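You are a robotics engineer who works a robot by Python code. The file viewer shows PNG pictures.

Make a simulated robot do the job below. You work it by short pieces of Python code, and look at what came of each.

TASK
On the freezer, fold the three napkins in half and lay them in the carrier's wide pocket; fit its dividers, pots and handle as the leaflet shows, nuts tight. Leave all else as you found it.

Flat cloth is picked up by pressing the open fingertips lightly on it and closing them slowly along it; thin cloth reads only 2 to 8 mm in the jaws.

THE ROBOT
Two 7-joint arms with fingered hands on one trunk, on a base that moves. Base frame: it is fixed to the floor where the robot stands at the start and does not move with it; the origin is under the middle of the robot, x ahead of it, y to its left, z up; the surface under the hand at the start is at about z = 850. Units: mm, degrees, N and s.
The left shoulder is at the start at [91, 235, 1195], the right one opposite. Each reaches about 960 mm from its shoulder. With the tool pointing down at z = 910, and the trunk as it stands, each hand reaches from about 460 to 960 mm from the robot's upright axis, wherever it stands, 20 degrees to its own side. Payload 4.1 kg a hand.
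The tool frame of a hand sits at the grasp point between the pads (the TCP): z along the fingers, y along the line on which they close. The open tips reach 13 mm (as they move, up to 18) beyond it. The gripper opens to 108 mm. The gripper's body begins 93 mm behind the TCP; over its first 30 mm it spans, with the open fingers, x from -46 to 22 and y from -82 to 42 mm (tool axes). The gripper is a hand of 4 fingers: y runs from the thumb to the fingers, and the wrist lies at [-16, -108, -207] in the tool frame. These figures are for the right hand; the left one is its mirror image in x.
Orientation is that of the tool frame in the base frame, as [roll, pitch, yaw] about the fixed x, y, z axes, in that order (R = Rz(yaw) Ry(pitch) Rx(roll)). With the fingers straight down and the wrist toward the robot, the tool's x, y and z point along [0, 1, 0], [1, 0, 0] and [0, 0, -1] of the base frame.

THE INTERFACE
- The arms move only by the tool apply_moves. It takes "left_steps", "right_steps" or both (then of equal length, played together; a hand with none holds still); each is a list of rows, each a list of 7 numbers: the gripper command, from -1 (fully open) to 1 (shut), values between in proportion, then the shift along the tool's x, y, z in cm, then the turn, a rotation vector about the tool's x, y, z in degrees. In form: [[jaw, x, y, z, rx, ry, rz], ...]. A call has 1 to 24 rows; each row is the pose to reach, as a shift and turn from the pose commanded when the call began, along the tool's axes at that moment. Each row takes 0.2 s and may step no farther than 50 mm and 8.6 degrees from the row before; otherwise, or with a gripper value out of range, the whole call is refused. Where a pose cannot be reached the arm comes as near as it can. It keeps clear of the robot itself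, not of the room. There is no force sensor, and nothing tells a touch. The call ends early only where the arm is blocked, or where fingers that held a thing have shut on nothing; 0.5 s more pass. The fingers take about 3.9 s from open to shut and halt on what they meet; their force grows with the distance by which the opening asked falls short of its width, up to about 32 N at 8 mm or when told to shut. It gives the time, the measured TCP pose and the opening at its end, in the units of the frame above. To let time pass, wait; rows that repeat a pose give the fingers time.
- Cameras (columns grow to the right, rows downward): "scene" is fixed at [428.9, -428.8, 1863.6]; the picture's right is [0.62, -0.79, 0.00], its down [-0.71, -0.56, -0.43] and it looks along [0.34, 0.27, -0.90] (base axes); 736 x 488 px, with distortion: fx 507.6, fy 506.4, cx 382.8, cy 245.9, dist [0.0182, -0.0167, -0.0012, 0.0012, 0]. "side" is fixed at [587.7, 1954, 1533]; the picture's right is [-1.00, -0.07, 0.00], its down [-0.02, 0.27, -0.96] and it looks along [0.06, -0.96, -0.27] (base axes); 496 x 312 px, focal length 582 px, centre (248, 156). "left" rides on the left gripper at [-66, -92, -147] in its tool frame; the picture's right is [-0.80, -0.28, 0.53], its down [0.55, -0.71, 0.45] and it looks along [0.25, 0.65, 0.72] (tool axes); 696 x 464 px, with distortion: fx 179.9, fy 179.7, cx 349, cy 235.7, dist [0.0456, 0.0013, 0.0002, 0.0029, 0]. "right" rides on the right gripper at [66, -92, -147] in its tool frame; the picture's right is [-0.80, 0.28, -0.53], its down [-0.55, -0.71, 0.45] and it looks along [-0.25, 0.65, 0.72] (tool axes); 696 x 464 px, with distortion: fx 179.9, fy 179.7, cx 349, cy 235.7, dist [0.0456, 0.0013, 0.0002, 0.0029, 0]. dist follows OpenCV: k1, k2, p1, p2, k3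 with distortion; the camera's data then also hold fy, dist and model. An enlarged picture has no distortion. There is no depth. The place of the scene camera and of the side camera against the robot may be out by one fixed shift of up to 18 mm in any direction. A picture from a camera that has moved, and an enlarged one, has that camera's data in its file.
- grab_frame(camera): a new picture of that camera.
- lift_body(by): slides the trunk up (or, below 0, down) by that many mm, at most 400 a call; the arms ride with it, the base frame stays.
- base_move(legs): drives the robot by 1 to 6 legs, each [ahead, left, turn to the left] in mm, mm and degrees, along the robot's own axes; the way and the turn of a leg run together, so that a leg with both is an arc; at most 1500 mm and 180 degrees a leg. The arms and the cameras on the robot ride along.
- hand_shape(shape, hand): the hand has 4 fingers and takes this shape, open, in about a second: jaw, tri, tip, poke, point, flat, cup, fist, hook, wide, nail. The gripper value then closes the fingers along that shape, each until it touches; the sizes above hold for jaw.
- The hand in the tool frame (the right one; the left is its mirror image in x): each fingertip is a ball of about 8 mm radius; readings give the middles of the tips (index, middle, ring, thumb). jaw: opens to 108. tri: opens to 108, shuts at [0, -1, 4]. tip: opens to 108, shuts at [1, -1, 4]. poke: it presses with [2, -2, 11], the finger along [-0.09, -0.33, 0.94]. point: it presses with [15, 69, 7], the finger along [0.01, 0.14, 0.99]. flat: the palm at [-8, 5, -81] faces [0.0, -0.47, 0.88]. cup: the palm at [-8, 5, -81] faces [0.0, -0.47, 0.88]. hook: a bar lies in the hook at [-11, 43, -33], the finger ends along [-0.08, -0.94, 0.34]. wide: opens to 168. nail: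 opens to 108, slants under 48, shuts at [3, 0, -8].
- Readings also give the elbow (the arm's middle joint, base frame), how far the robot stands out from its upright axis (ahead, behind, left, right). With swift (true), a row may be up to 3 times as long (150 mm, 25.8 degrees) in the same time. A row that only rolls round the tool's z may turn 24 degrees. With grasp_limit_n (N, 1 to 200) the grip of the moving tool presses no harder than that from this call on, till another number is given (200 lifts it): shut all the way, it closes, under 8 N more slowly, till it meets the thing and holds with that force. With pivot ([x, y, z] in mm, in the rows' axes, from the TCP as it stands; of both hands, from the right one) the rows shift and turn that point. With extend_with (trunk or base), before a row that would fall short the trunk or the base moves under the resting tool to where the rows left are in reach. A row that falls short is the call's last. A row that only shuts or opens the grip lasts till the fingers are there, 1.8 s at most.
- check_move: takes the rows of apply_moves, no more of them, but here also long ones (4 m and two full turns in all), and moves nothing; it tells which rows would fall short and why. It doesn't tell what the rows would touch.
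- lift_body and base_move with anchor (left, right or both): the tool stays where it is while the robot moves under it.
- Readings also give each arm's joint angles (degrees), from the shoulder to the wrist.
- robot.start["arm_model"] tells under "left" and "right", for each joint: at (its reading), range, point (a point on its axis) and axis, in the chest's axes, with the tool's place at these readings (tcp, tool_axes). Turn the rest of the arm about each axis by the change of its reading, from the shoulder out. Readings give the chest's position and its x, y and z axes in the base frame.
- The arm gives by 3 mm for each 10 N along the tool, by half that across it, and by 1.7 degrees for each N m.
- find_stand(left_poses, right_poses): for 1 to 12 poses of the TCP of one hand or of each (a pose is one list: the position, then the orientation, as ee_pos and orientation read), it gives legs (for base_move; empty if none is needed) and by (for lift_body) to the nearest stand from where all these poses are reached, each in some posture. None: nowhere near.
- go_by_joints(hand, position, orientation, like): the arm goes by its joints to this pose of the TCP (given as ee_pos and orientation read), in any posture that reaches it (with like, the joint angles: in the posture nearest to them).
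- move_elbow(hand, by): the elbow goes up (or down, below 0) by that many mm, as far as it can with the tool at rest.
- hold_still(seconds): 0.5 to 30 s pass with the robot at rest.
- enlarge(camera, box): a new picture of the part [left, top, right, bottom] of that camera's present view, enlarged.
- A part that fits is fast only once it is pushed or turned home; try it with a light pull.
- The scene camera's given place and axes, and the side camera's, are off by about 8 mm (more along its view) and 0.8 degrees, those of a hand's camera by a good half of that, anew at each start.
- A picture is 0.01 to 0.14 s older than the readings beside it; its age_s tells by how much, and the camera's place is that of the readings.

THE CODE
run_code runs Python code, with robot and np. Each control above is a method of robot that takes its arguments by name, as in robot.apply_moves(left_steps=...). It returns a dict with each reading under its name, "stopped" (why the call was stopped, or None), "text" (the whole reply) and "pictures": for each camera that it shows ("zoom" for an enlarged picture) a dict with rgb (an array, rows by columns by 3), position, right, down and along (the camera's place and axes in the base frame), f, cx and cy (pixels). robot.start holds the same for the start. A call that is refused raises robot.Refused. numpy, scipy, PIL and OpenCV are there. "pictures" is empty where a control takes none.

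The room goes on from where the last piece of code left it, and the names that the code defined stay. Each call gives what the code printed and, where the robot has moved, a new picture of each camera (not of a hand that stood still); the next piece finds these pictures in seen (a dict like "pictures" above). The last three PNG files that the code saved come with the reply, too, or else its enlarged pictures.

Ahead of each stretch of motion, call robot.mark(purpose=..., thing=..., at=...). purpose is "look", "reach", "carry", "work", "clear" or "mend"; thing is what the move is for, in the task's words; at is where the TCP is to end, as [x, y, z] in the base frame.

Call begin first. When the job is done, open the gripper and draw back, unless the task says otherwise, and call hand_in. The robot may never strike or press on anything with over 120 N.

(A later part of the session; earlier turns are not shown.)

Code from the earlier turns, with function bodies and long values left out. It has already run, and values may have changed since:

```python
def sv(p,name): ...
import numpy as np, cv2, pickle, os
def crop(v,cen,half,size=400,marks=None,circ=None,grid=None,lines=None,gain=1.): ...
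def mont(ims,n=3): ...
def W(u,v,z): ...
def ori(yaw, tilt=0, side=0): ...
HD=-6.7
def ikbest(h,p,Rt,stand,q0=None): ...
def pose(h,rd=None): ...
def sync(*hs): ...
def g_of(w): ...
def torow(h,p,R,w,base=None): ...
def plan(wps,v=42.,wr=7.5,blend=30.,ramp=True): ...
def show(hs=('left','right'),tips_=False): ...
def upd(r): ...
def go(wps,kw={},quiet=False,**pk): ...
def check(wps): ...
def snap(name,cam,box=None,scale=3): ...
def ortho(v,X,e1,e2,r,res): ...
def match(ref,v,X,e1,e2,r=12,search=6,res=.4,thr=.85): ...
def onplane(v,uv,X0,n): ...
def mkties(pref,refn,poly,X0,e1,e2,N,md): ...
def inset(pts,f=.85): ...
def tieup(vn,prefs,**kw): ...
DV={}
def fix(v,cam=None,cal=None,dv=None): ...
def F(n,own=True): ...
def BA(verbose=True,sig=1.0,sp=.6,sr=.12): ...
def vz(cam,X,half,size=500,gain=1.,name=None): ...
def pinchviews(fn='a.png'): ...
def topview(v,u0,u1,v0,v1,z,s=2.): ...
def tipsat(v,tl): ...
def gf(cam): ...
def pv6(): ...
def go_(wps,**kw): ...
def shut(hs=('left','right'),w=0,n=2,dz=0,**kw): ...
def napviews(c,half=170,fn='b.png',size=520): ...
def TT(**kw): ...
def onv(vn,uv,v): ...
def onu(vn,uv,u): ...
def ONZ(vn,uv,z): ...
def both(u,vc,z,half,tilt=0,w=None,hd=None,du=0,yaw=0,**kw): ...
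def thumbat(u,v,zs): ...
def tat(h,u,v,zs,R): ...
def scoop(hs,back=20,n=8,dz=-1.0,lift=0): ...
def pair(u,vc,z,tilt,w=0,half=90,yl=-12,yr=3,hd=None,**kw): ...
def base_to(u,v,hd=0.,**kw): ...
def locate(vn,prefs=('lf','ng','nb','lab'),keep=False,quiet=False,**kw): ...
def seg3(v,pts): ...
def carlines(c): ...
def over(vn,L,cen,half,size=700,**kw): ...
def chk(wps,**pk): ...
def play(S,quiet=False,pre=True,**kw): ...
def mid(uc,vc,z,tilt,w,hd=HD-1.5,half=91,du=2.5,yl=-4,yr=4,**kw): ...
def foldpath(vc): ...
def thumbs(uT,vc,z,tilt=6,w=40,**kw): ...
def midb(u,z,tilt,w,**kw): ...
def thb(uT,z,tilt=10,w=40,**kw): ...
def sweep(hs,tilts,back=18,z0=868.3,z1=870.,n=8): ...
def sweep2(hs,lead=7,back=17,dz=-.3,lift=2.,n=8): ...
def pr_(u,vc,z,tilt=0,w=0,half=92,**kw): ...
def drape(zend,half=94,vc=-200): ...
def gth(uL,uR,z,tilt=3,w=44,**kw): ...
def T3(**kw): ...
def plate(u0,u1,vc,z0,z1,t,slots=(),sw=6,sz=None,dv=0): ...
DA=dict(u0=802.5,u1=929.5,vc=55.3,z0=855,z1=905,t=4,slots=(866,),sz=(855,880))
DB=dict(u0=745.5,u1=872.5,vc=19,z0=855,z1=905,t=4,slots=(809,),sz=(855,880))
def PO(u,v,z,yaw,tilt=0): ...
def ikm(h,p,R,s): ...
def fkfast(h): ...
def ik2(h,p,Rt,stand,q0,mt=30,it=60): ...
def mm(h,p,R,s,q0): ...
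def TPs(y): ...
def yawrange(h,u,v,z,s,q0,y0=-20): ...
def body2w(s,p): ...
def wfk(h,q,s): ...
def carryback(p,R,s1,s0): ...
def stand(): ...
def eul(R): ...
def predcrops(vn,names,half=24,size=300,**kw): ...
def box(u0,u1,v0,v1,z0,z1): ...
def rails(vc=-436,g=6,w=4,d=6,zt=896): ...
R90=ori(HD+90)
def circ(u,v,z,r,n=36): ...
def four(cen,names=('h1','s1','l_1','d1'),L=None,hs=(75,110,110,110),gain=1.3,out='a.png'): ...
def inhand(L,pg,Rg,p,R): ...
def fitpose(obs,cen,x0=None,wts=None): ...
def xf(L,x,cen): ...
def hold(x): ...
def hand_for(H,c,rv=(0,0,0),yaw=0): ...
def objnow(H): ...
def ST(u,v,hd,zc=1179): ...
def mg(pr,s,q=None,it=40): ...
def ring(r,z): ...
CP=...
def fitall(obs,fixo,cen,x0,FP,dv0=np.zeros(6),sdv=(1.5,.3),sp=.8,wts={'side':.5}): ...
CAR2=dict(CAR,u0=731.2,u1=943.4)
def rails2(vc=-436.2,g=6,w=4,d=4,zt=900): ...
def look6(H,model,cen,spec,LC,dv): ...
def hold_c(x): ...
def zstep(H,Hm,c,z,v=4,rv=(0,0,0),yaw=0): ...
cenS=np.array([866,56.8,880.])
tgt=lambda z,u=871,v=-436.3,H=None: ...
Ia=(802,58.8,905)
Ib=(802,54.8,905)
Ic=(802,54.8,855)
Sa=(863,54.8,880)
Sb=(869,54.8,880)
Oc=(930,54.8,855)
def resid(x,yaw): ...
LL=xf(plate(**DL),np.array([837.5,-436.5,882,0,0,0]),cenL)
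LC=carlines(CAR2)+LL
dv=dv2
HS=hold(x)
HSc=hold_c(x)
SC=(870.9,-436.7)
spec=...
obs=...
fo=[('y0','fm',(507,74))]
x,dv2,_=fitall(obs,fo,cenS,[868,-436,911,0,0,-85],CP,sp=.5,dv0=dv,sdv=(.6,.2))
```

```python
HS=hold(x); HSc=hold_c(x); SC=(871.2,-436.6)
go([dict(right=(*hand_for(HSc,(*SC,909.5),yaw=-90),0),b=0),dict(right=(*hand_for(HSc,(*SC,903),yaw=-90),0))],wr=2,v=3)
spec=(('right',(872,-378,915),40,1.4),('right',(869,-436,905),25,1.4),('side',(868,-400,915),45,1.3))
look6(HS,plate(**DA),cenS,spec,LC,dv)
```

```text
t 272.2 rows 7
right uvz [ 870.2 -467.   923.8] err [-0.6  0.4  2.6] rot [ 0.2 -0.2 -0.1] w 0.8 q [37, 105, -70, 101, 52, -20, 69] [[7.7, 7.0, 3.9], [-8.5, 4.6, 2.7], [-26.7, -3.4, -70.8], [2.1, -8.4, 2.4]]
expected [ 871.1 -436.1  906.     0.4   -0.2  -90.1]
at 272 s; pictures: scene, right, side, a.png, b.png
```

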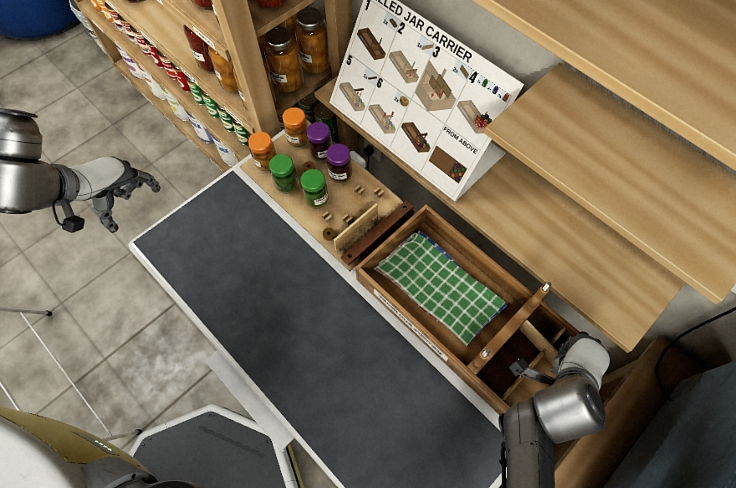

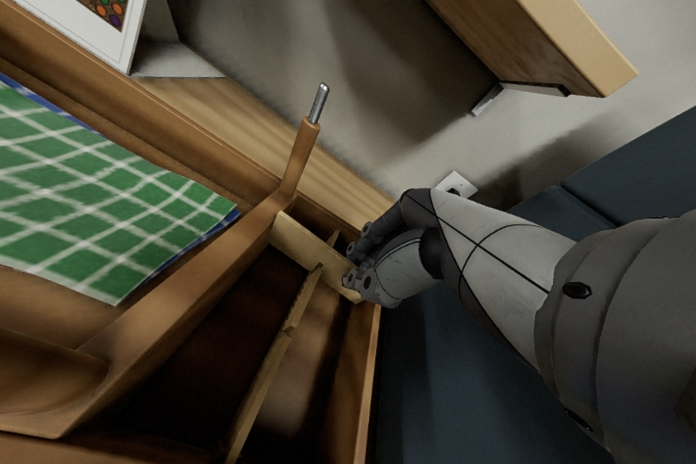

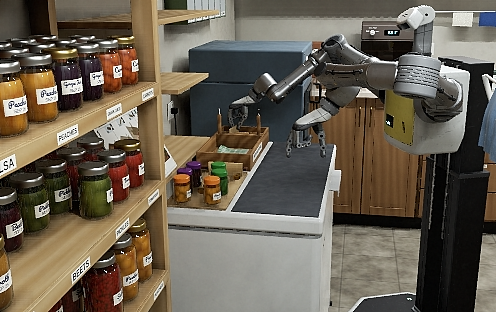

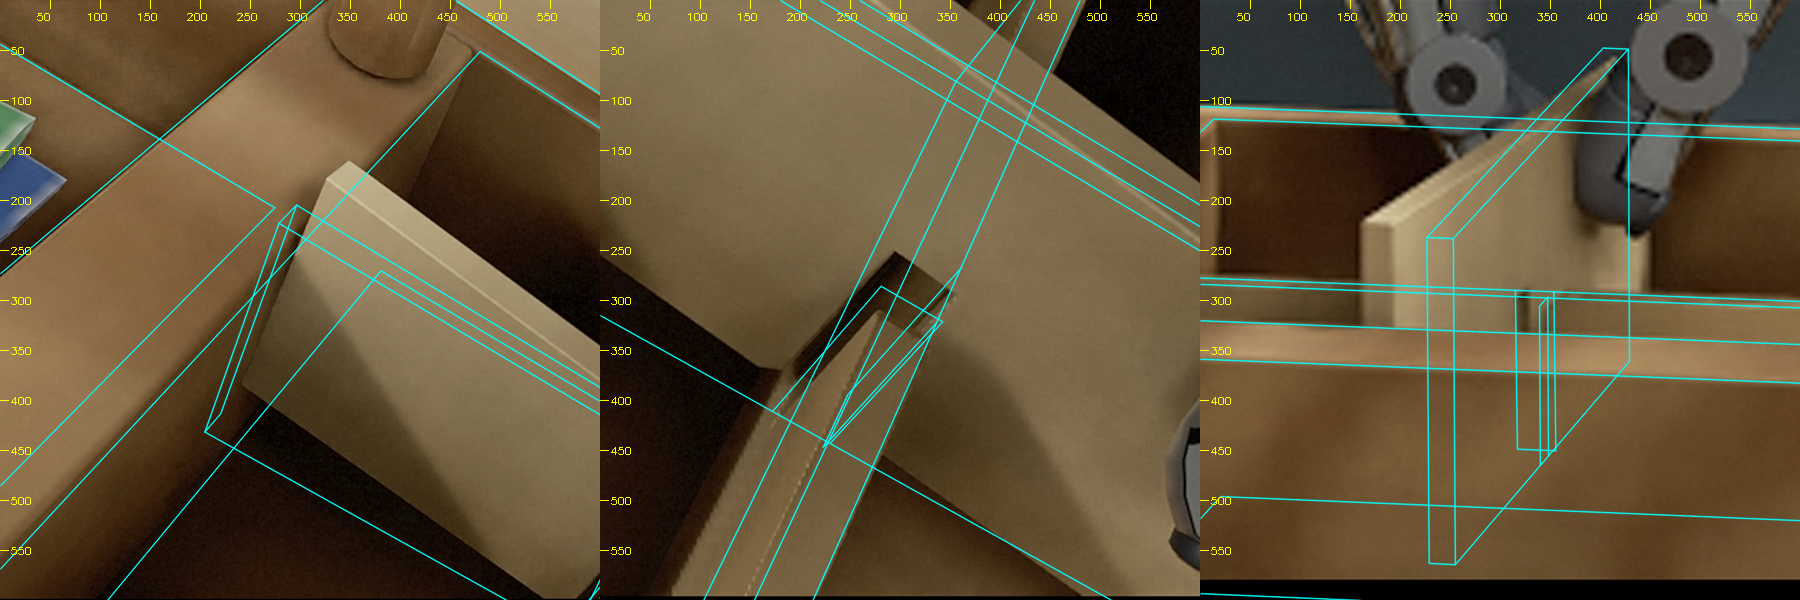

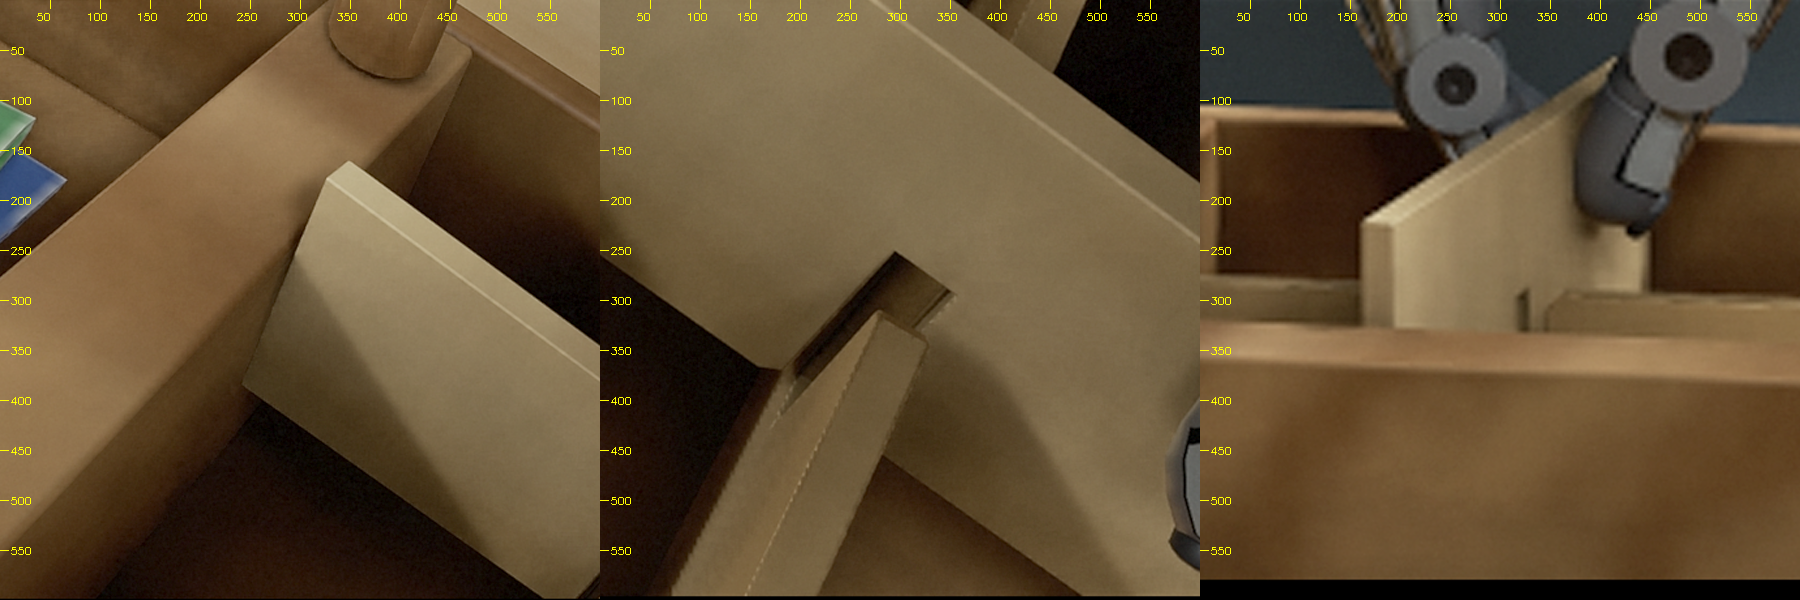

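```python
go([dict(right=(*hand_for(HSc,(870.6,-436.6,906),yaw=-90),0),b=0),dict(right=(*hand_for(HSc,(867.7,-436.6,905),yaw=-90),0),b=0),dict(right=(*hand_for(HSc,(867.7,-436.6,899.5),yaw=-90),0))],wr=2,v=2)
look6(HS,plate(**DA),cenS,spec,LC,dv)
```

```text
t 274.1 rows 7
right uvz [ 866.7 -467.   917.4] err [-0.7  0.4 -0.3] rot [ 0.1 -0.1 -0. ] w 0.8 q [36, 105, -70, 101, 49, -19, 71] [[7.7, 7.0, 3.9], [-8.5, 4.6, 2.7], [-26.7, -3.4, -70.8], [2.1, -8.4, 2.4]]
expected [ 867.5 -436.2  899.5    0.3   -0.2  -90. ]
at 274 s; pictures: scene, right, side, a.png, b.png
```

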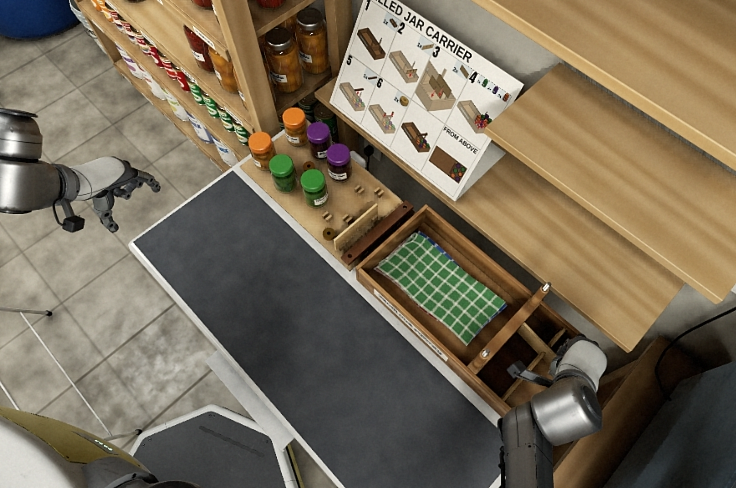

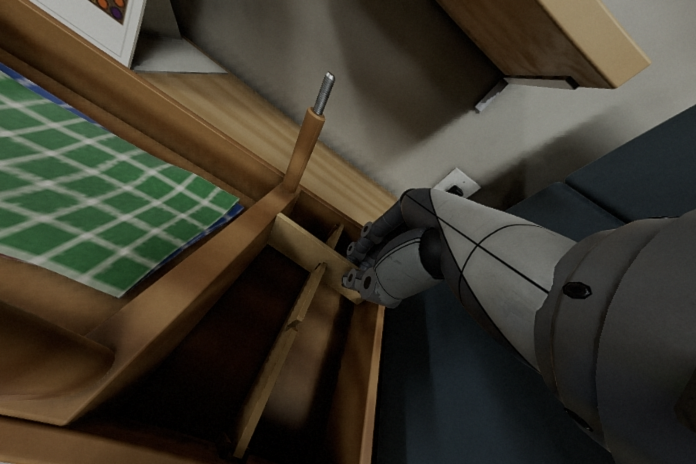

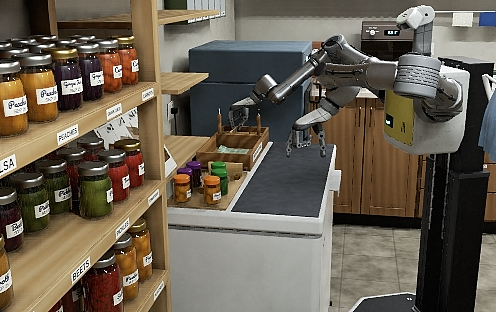

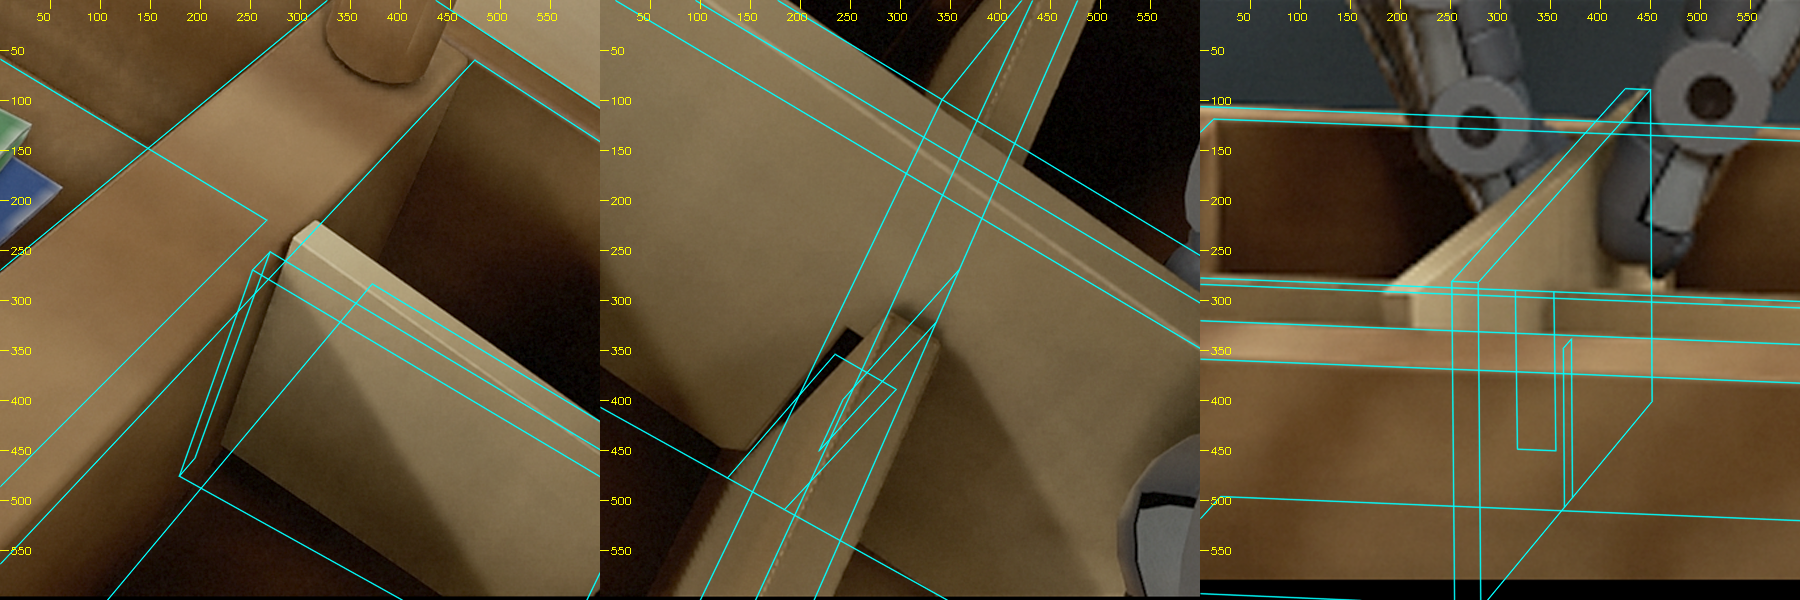

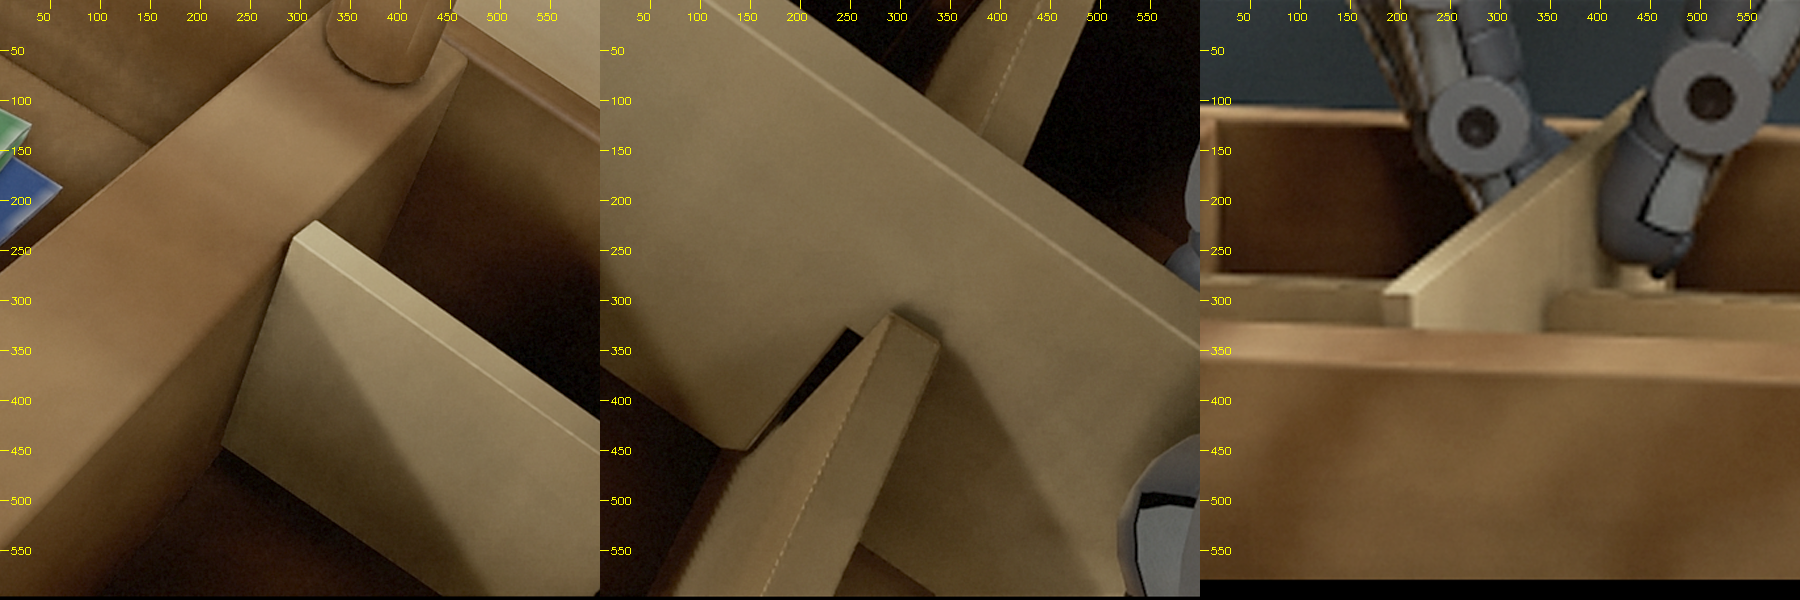

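```python
go([dict(right=(*hand_for(HSc,(869.5,-436.6,888),yaw=-86),0),b=0),dict(right=(*hand_for(HSc,(869.5,-436.6,878.5),yaw=-86),0))],wr=2,v=4)
LS1=xf(plate(**DA),np.array([871.1,-436.7,882,0,0,-90]),cenS)
ims=[]
for cam,q,h,g in (('right',(871,-385,900),35,1.6),('right',(871,-436,900),25,1.6),('scene',(871,-420,905),60,1.8)):
    n='y%d'%len(ims); vz(cam,W(*q),h,size=600,name=n,gain=g); DV[n]=dv if cam=='right' else None; v=F(n); ims.append(crop(v,(300,300),300,600,lines=[seg3(v,l) for l in LS1+LL]))
sv(mont(ims,3),'a.png')
```

```text
t 276.0 rows 7
right uvz [ 870.1 -466.9  900.3] err [-1.2  0.5  3.6] rot [ 0.2  0.1 -0.3] w 0.8 q [41, 103, -77, 99, 52, -15, 66] [[7.7, 7.0, 3.9], [-9.5, 5.5, 3.3], [-26.7, -3.4, -70.8], [2.1, -8.4, 2.4]]
at 276 s; pictures: scene, right, side, a.png
```

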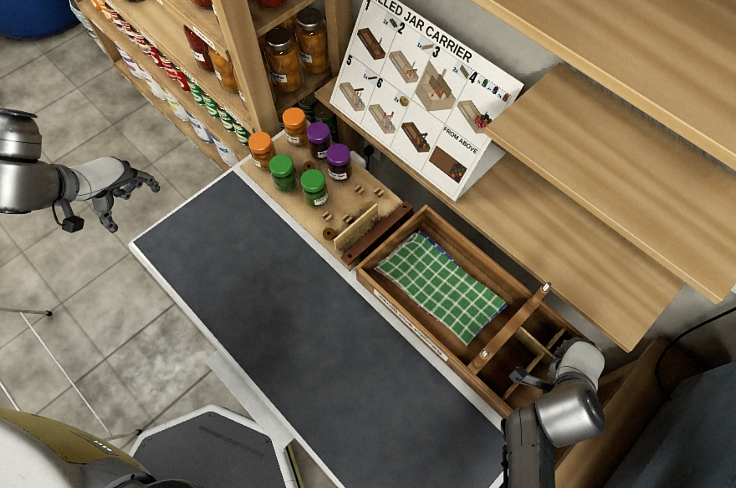

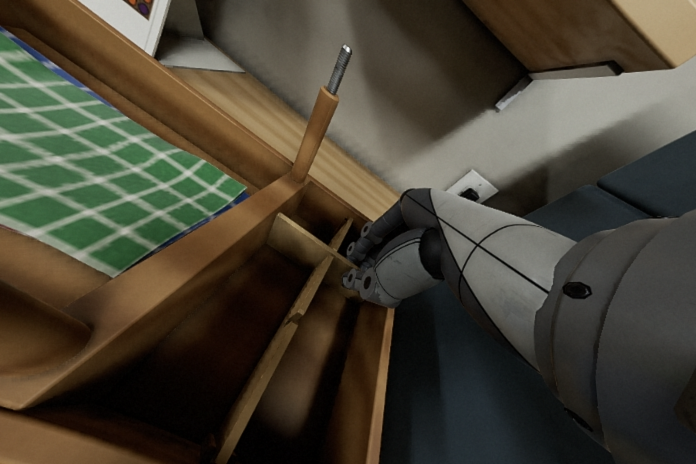

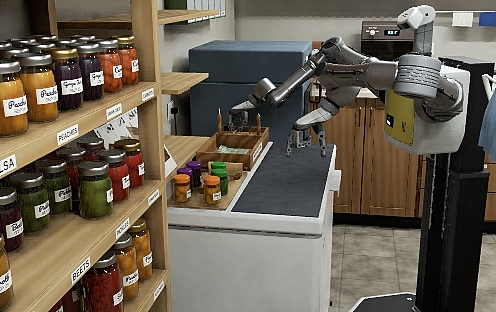

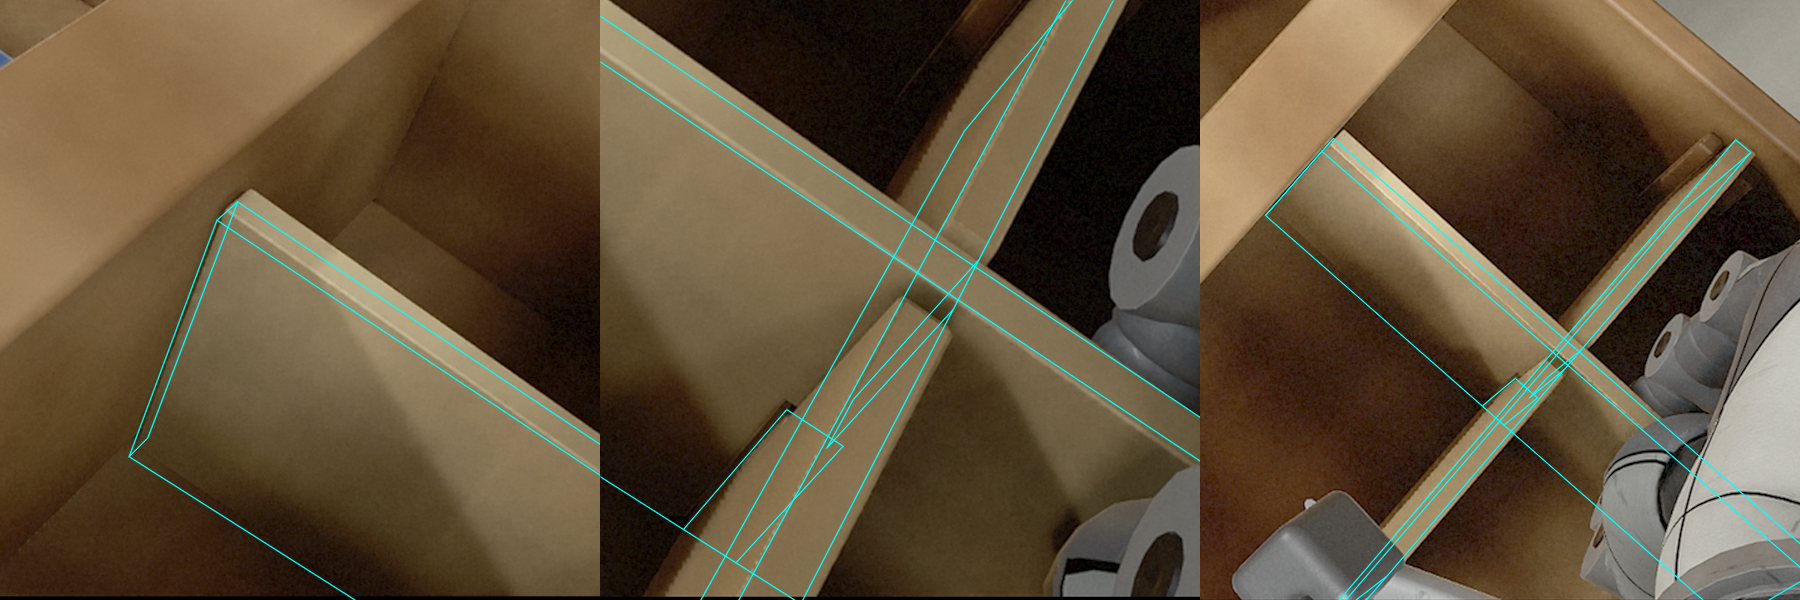

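```python
go([dict(right=(*hand_for(HSc,(870.6,-436.6,872),yaw=-86),0))],v=4)
p,R=hand_for(HSc,(870.6,-436.6,881.5),yaw=-86)
robot.mark(purpose='clear',thing='short divider',at=W(850,-460,1010).tolist())
go([dict(right=(p,R,0))],v=12,quiet=True)
go([dict(right=(p,R,18),gv=30)],quiet=True)
robot.mark(purpose='reach',thing='short divider',at=W(839,20.5,900).tolist())
go([dict(right=(p+[0,0,30],R,19),v=20,b=10),dict(right=(W(850,-455,1010),ori(HD+12),19),b=40),dict(right=(W(835,-250,1015),ori(HD+50),19),b=60),dict(right=(W(839,20.5,985),R90,19),b=40),dict(right=(W(839,20.3,928),R90,18),v=25)])
four((825,20.5,900),hs=(80,110,110,110),L=plate(**DB))
vz('scene',W(838,-436,900),115,size=900,name='pk',gain=1.6); sv(crop(F('pk'),(450,450),450,900,lines=[seg3(F('pk'),l) for l in LL+LS1]),'b.png')
```

```text
t 277.1 rows 3
right uvz [ 870.3 -466.7  899.8] err [-2.1  0.6  9.6] rot [ 0.1 -0.1 -0.3] w 1.1 q [40, 103, -77, 98, 51, -14, 67] [[7.7, 7.0, 3.9], [-9.5, 5.5, 3.3], [-26.7, -3.4, -70.8], [2.1, -8.4, 2.4]]
t 284.2 rows 19
right uvz [838.8  21.  928.1] err [-0.2  0.7  0.1] rot [ 0.1 -0.  -0.1] w 18.2 q [70, 59, -65, 88, 104, -55, -30] [[10.3, 17.3, 4.1], [-8.8, 16.4, 4.5], [-27.4, -8.7, -60.0], [-0.2, -17.1, 2.8]]
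at 284 s; pictures: scene, right, side, a.png, b.png
```

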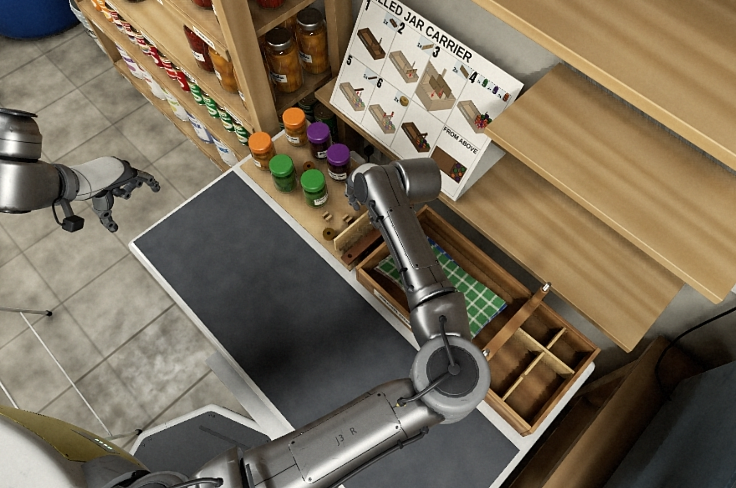

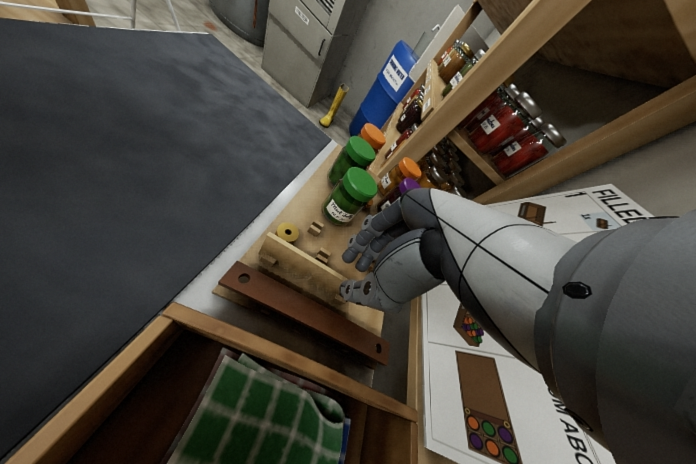

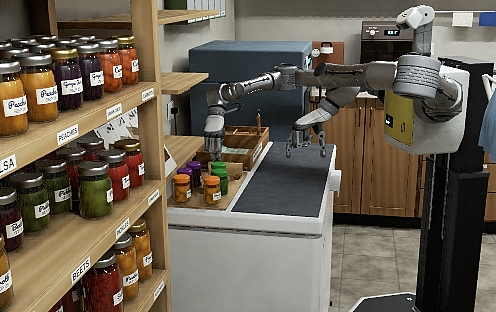

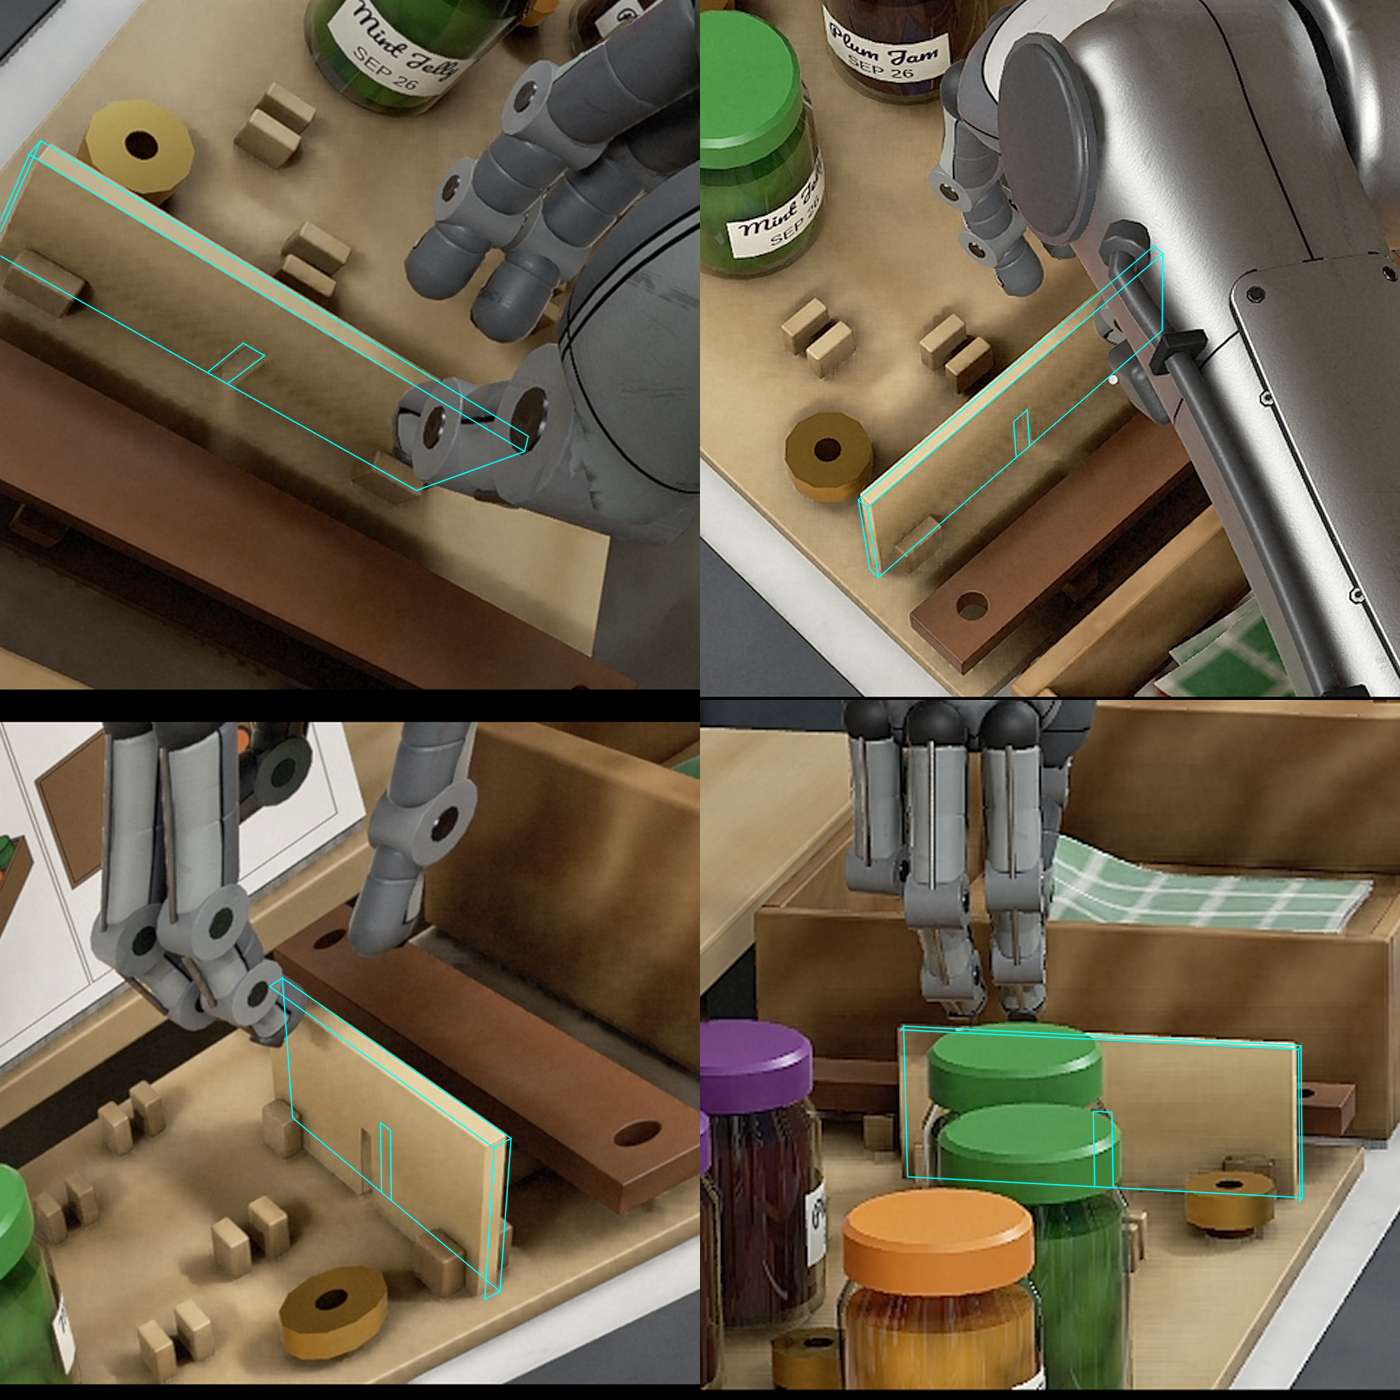

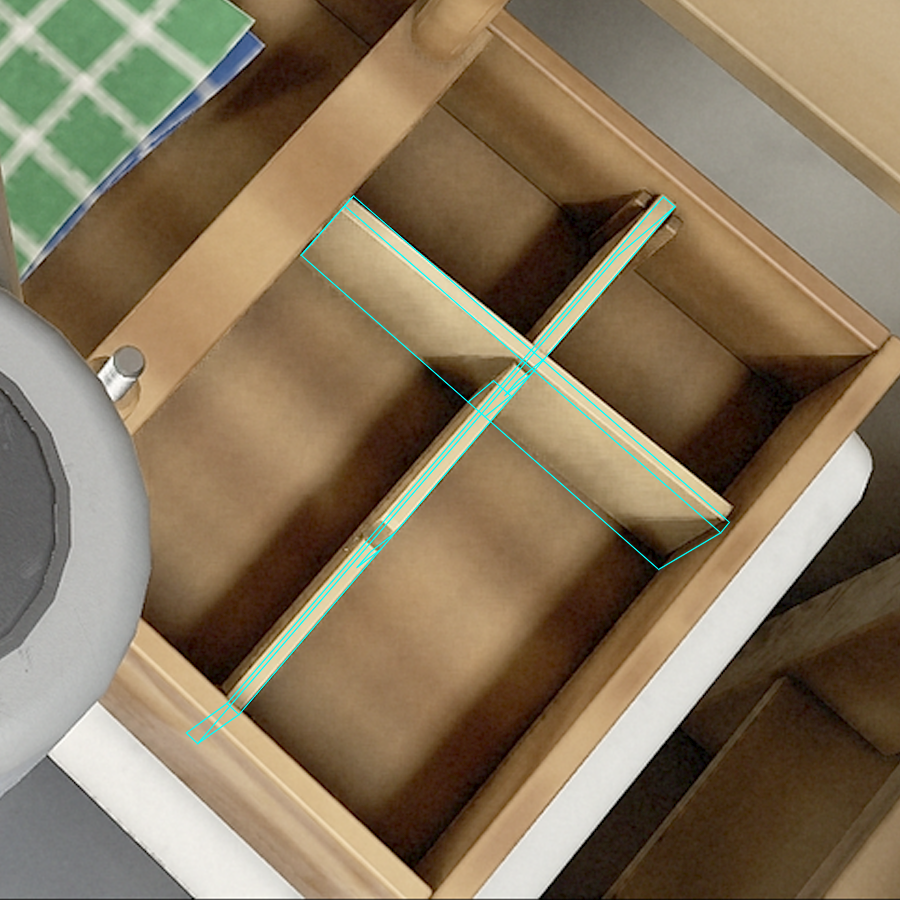

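```python
go([dict(right=(W(839,20.3,900),R90,16))],v=14,quiet=True)
shut(('right',))
HS0=hold(np.r_[809,20.5,880,0,0,0]); print(HS0[0])
robot.mark(purpose='carry',thing='short divider',at=W(804,-466,902).tolist())
tgt=lambda z,u=804.1,v=-436.7,yaw=-70:hand_for(HS0,(u,v,z),yaw=yaw)
wps=[dict(right=(W(839,20.3,920),R90,0),v=10,b=0),dict(right=(W(839,20.3,980),R90,0),v=30,b=20),dict(right=(W(835,-170,1075),ori(HD+55),0),b=80),dict(right=(*tgt(1062,u=815),0),b=25),dict(right=(*tgt(948),0),v=30)]
go(wps)
LC=carlines(CAR2)+LL
spec=(('right',(783,-378,940),40,1.4),('right',(802,-436,925),28,1.4),('right',(822,-490,930),35,1.4),('side',(800,-400,945),55,1.3),('scene',(790,-405,945),55,1.5),('right',(871,-400,905),40,1.6))
look6(HS0,plate(**DA),cenS,spec,LC+LS1,dv)
```

```text
t 287.1 rows 2
right uvz [838.6  21.6 900. ] err [-0.4  1.3  0. ] rot [ 0.2 -0.  -0.2] w 0.0 q [68, 57, -66, 87, 103, -53, -31] [[10.5, 6.9, 4.3], [-8.8, 7.2, 3.7], [-27.3, -6.7, -68.3], [1.3, -7.0, 1.4]]
[29.6 -1.3 20. ]
t 292.6 rows 21
right uvz [ 814.8 -464.2  967.5] err [-0.4 -0.1 -0.5] rot [ 0. -0. -0.] w 0.0 q [49, 113, -74, 107, 94, -26, 16] [[8.9, 6.6, 4.2], [-8.8, 7.2, 3.7], [-27.1, -3.4, -70.5], [1.7, -7.9, 3.1]]
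expected [ 803.7 -436.8  947.5    0.    -0.   -70. ]
at 293 s; pictures: scene, right, side, a.png, b.png
```

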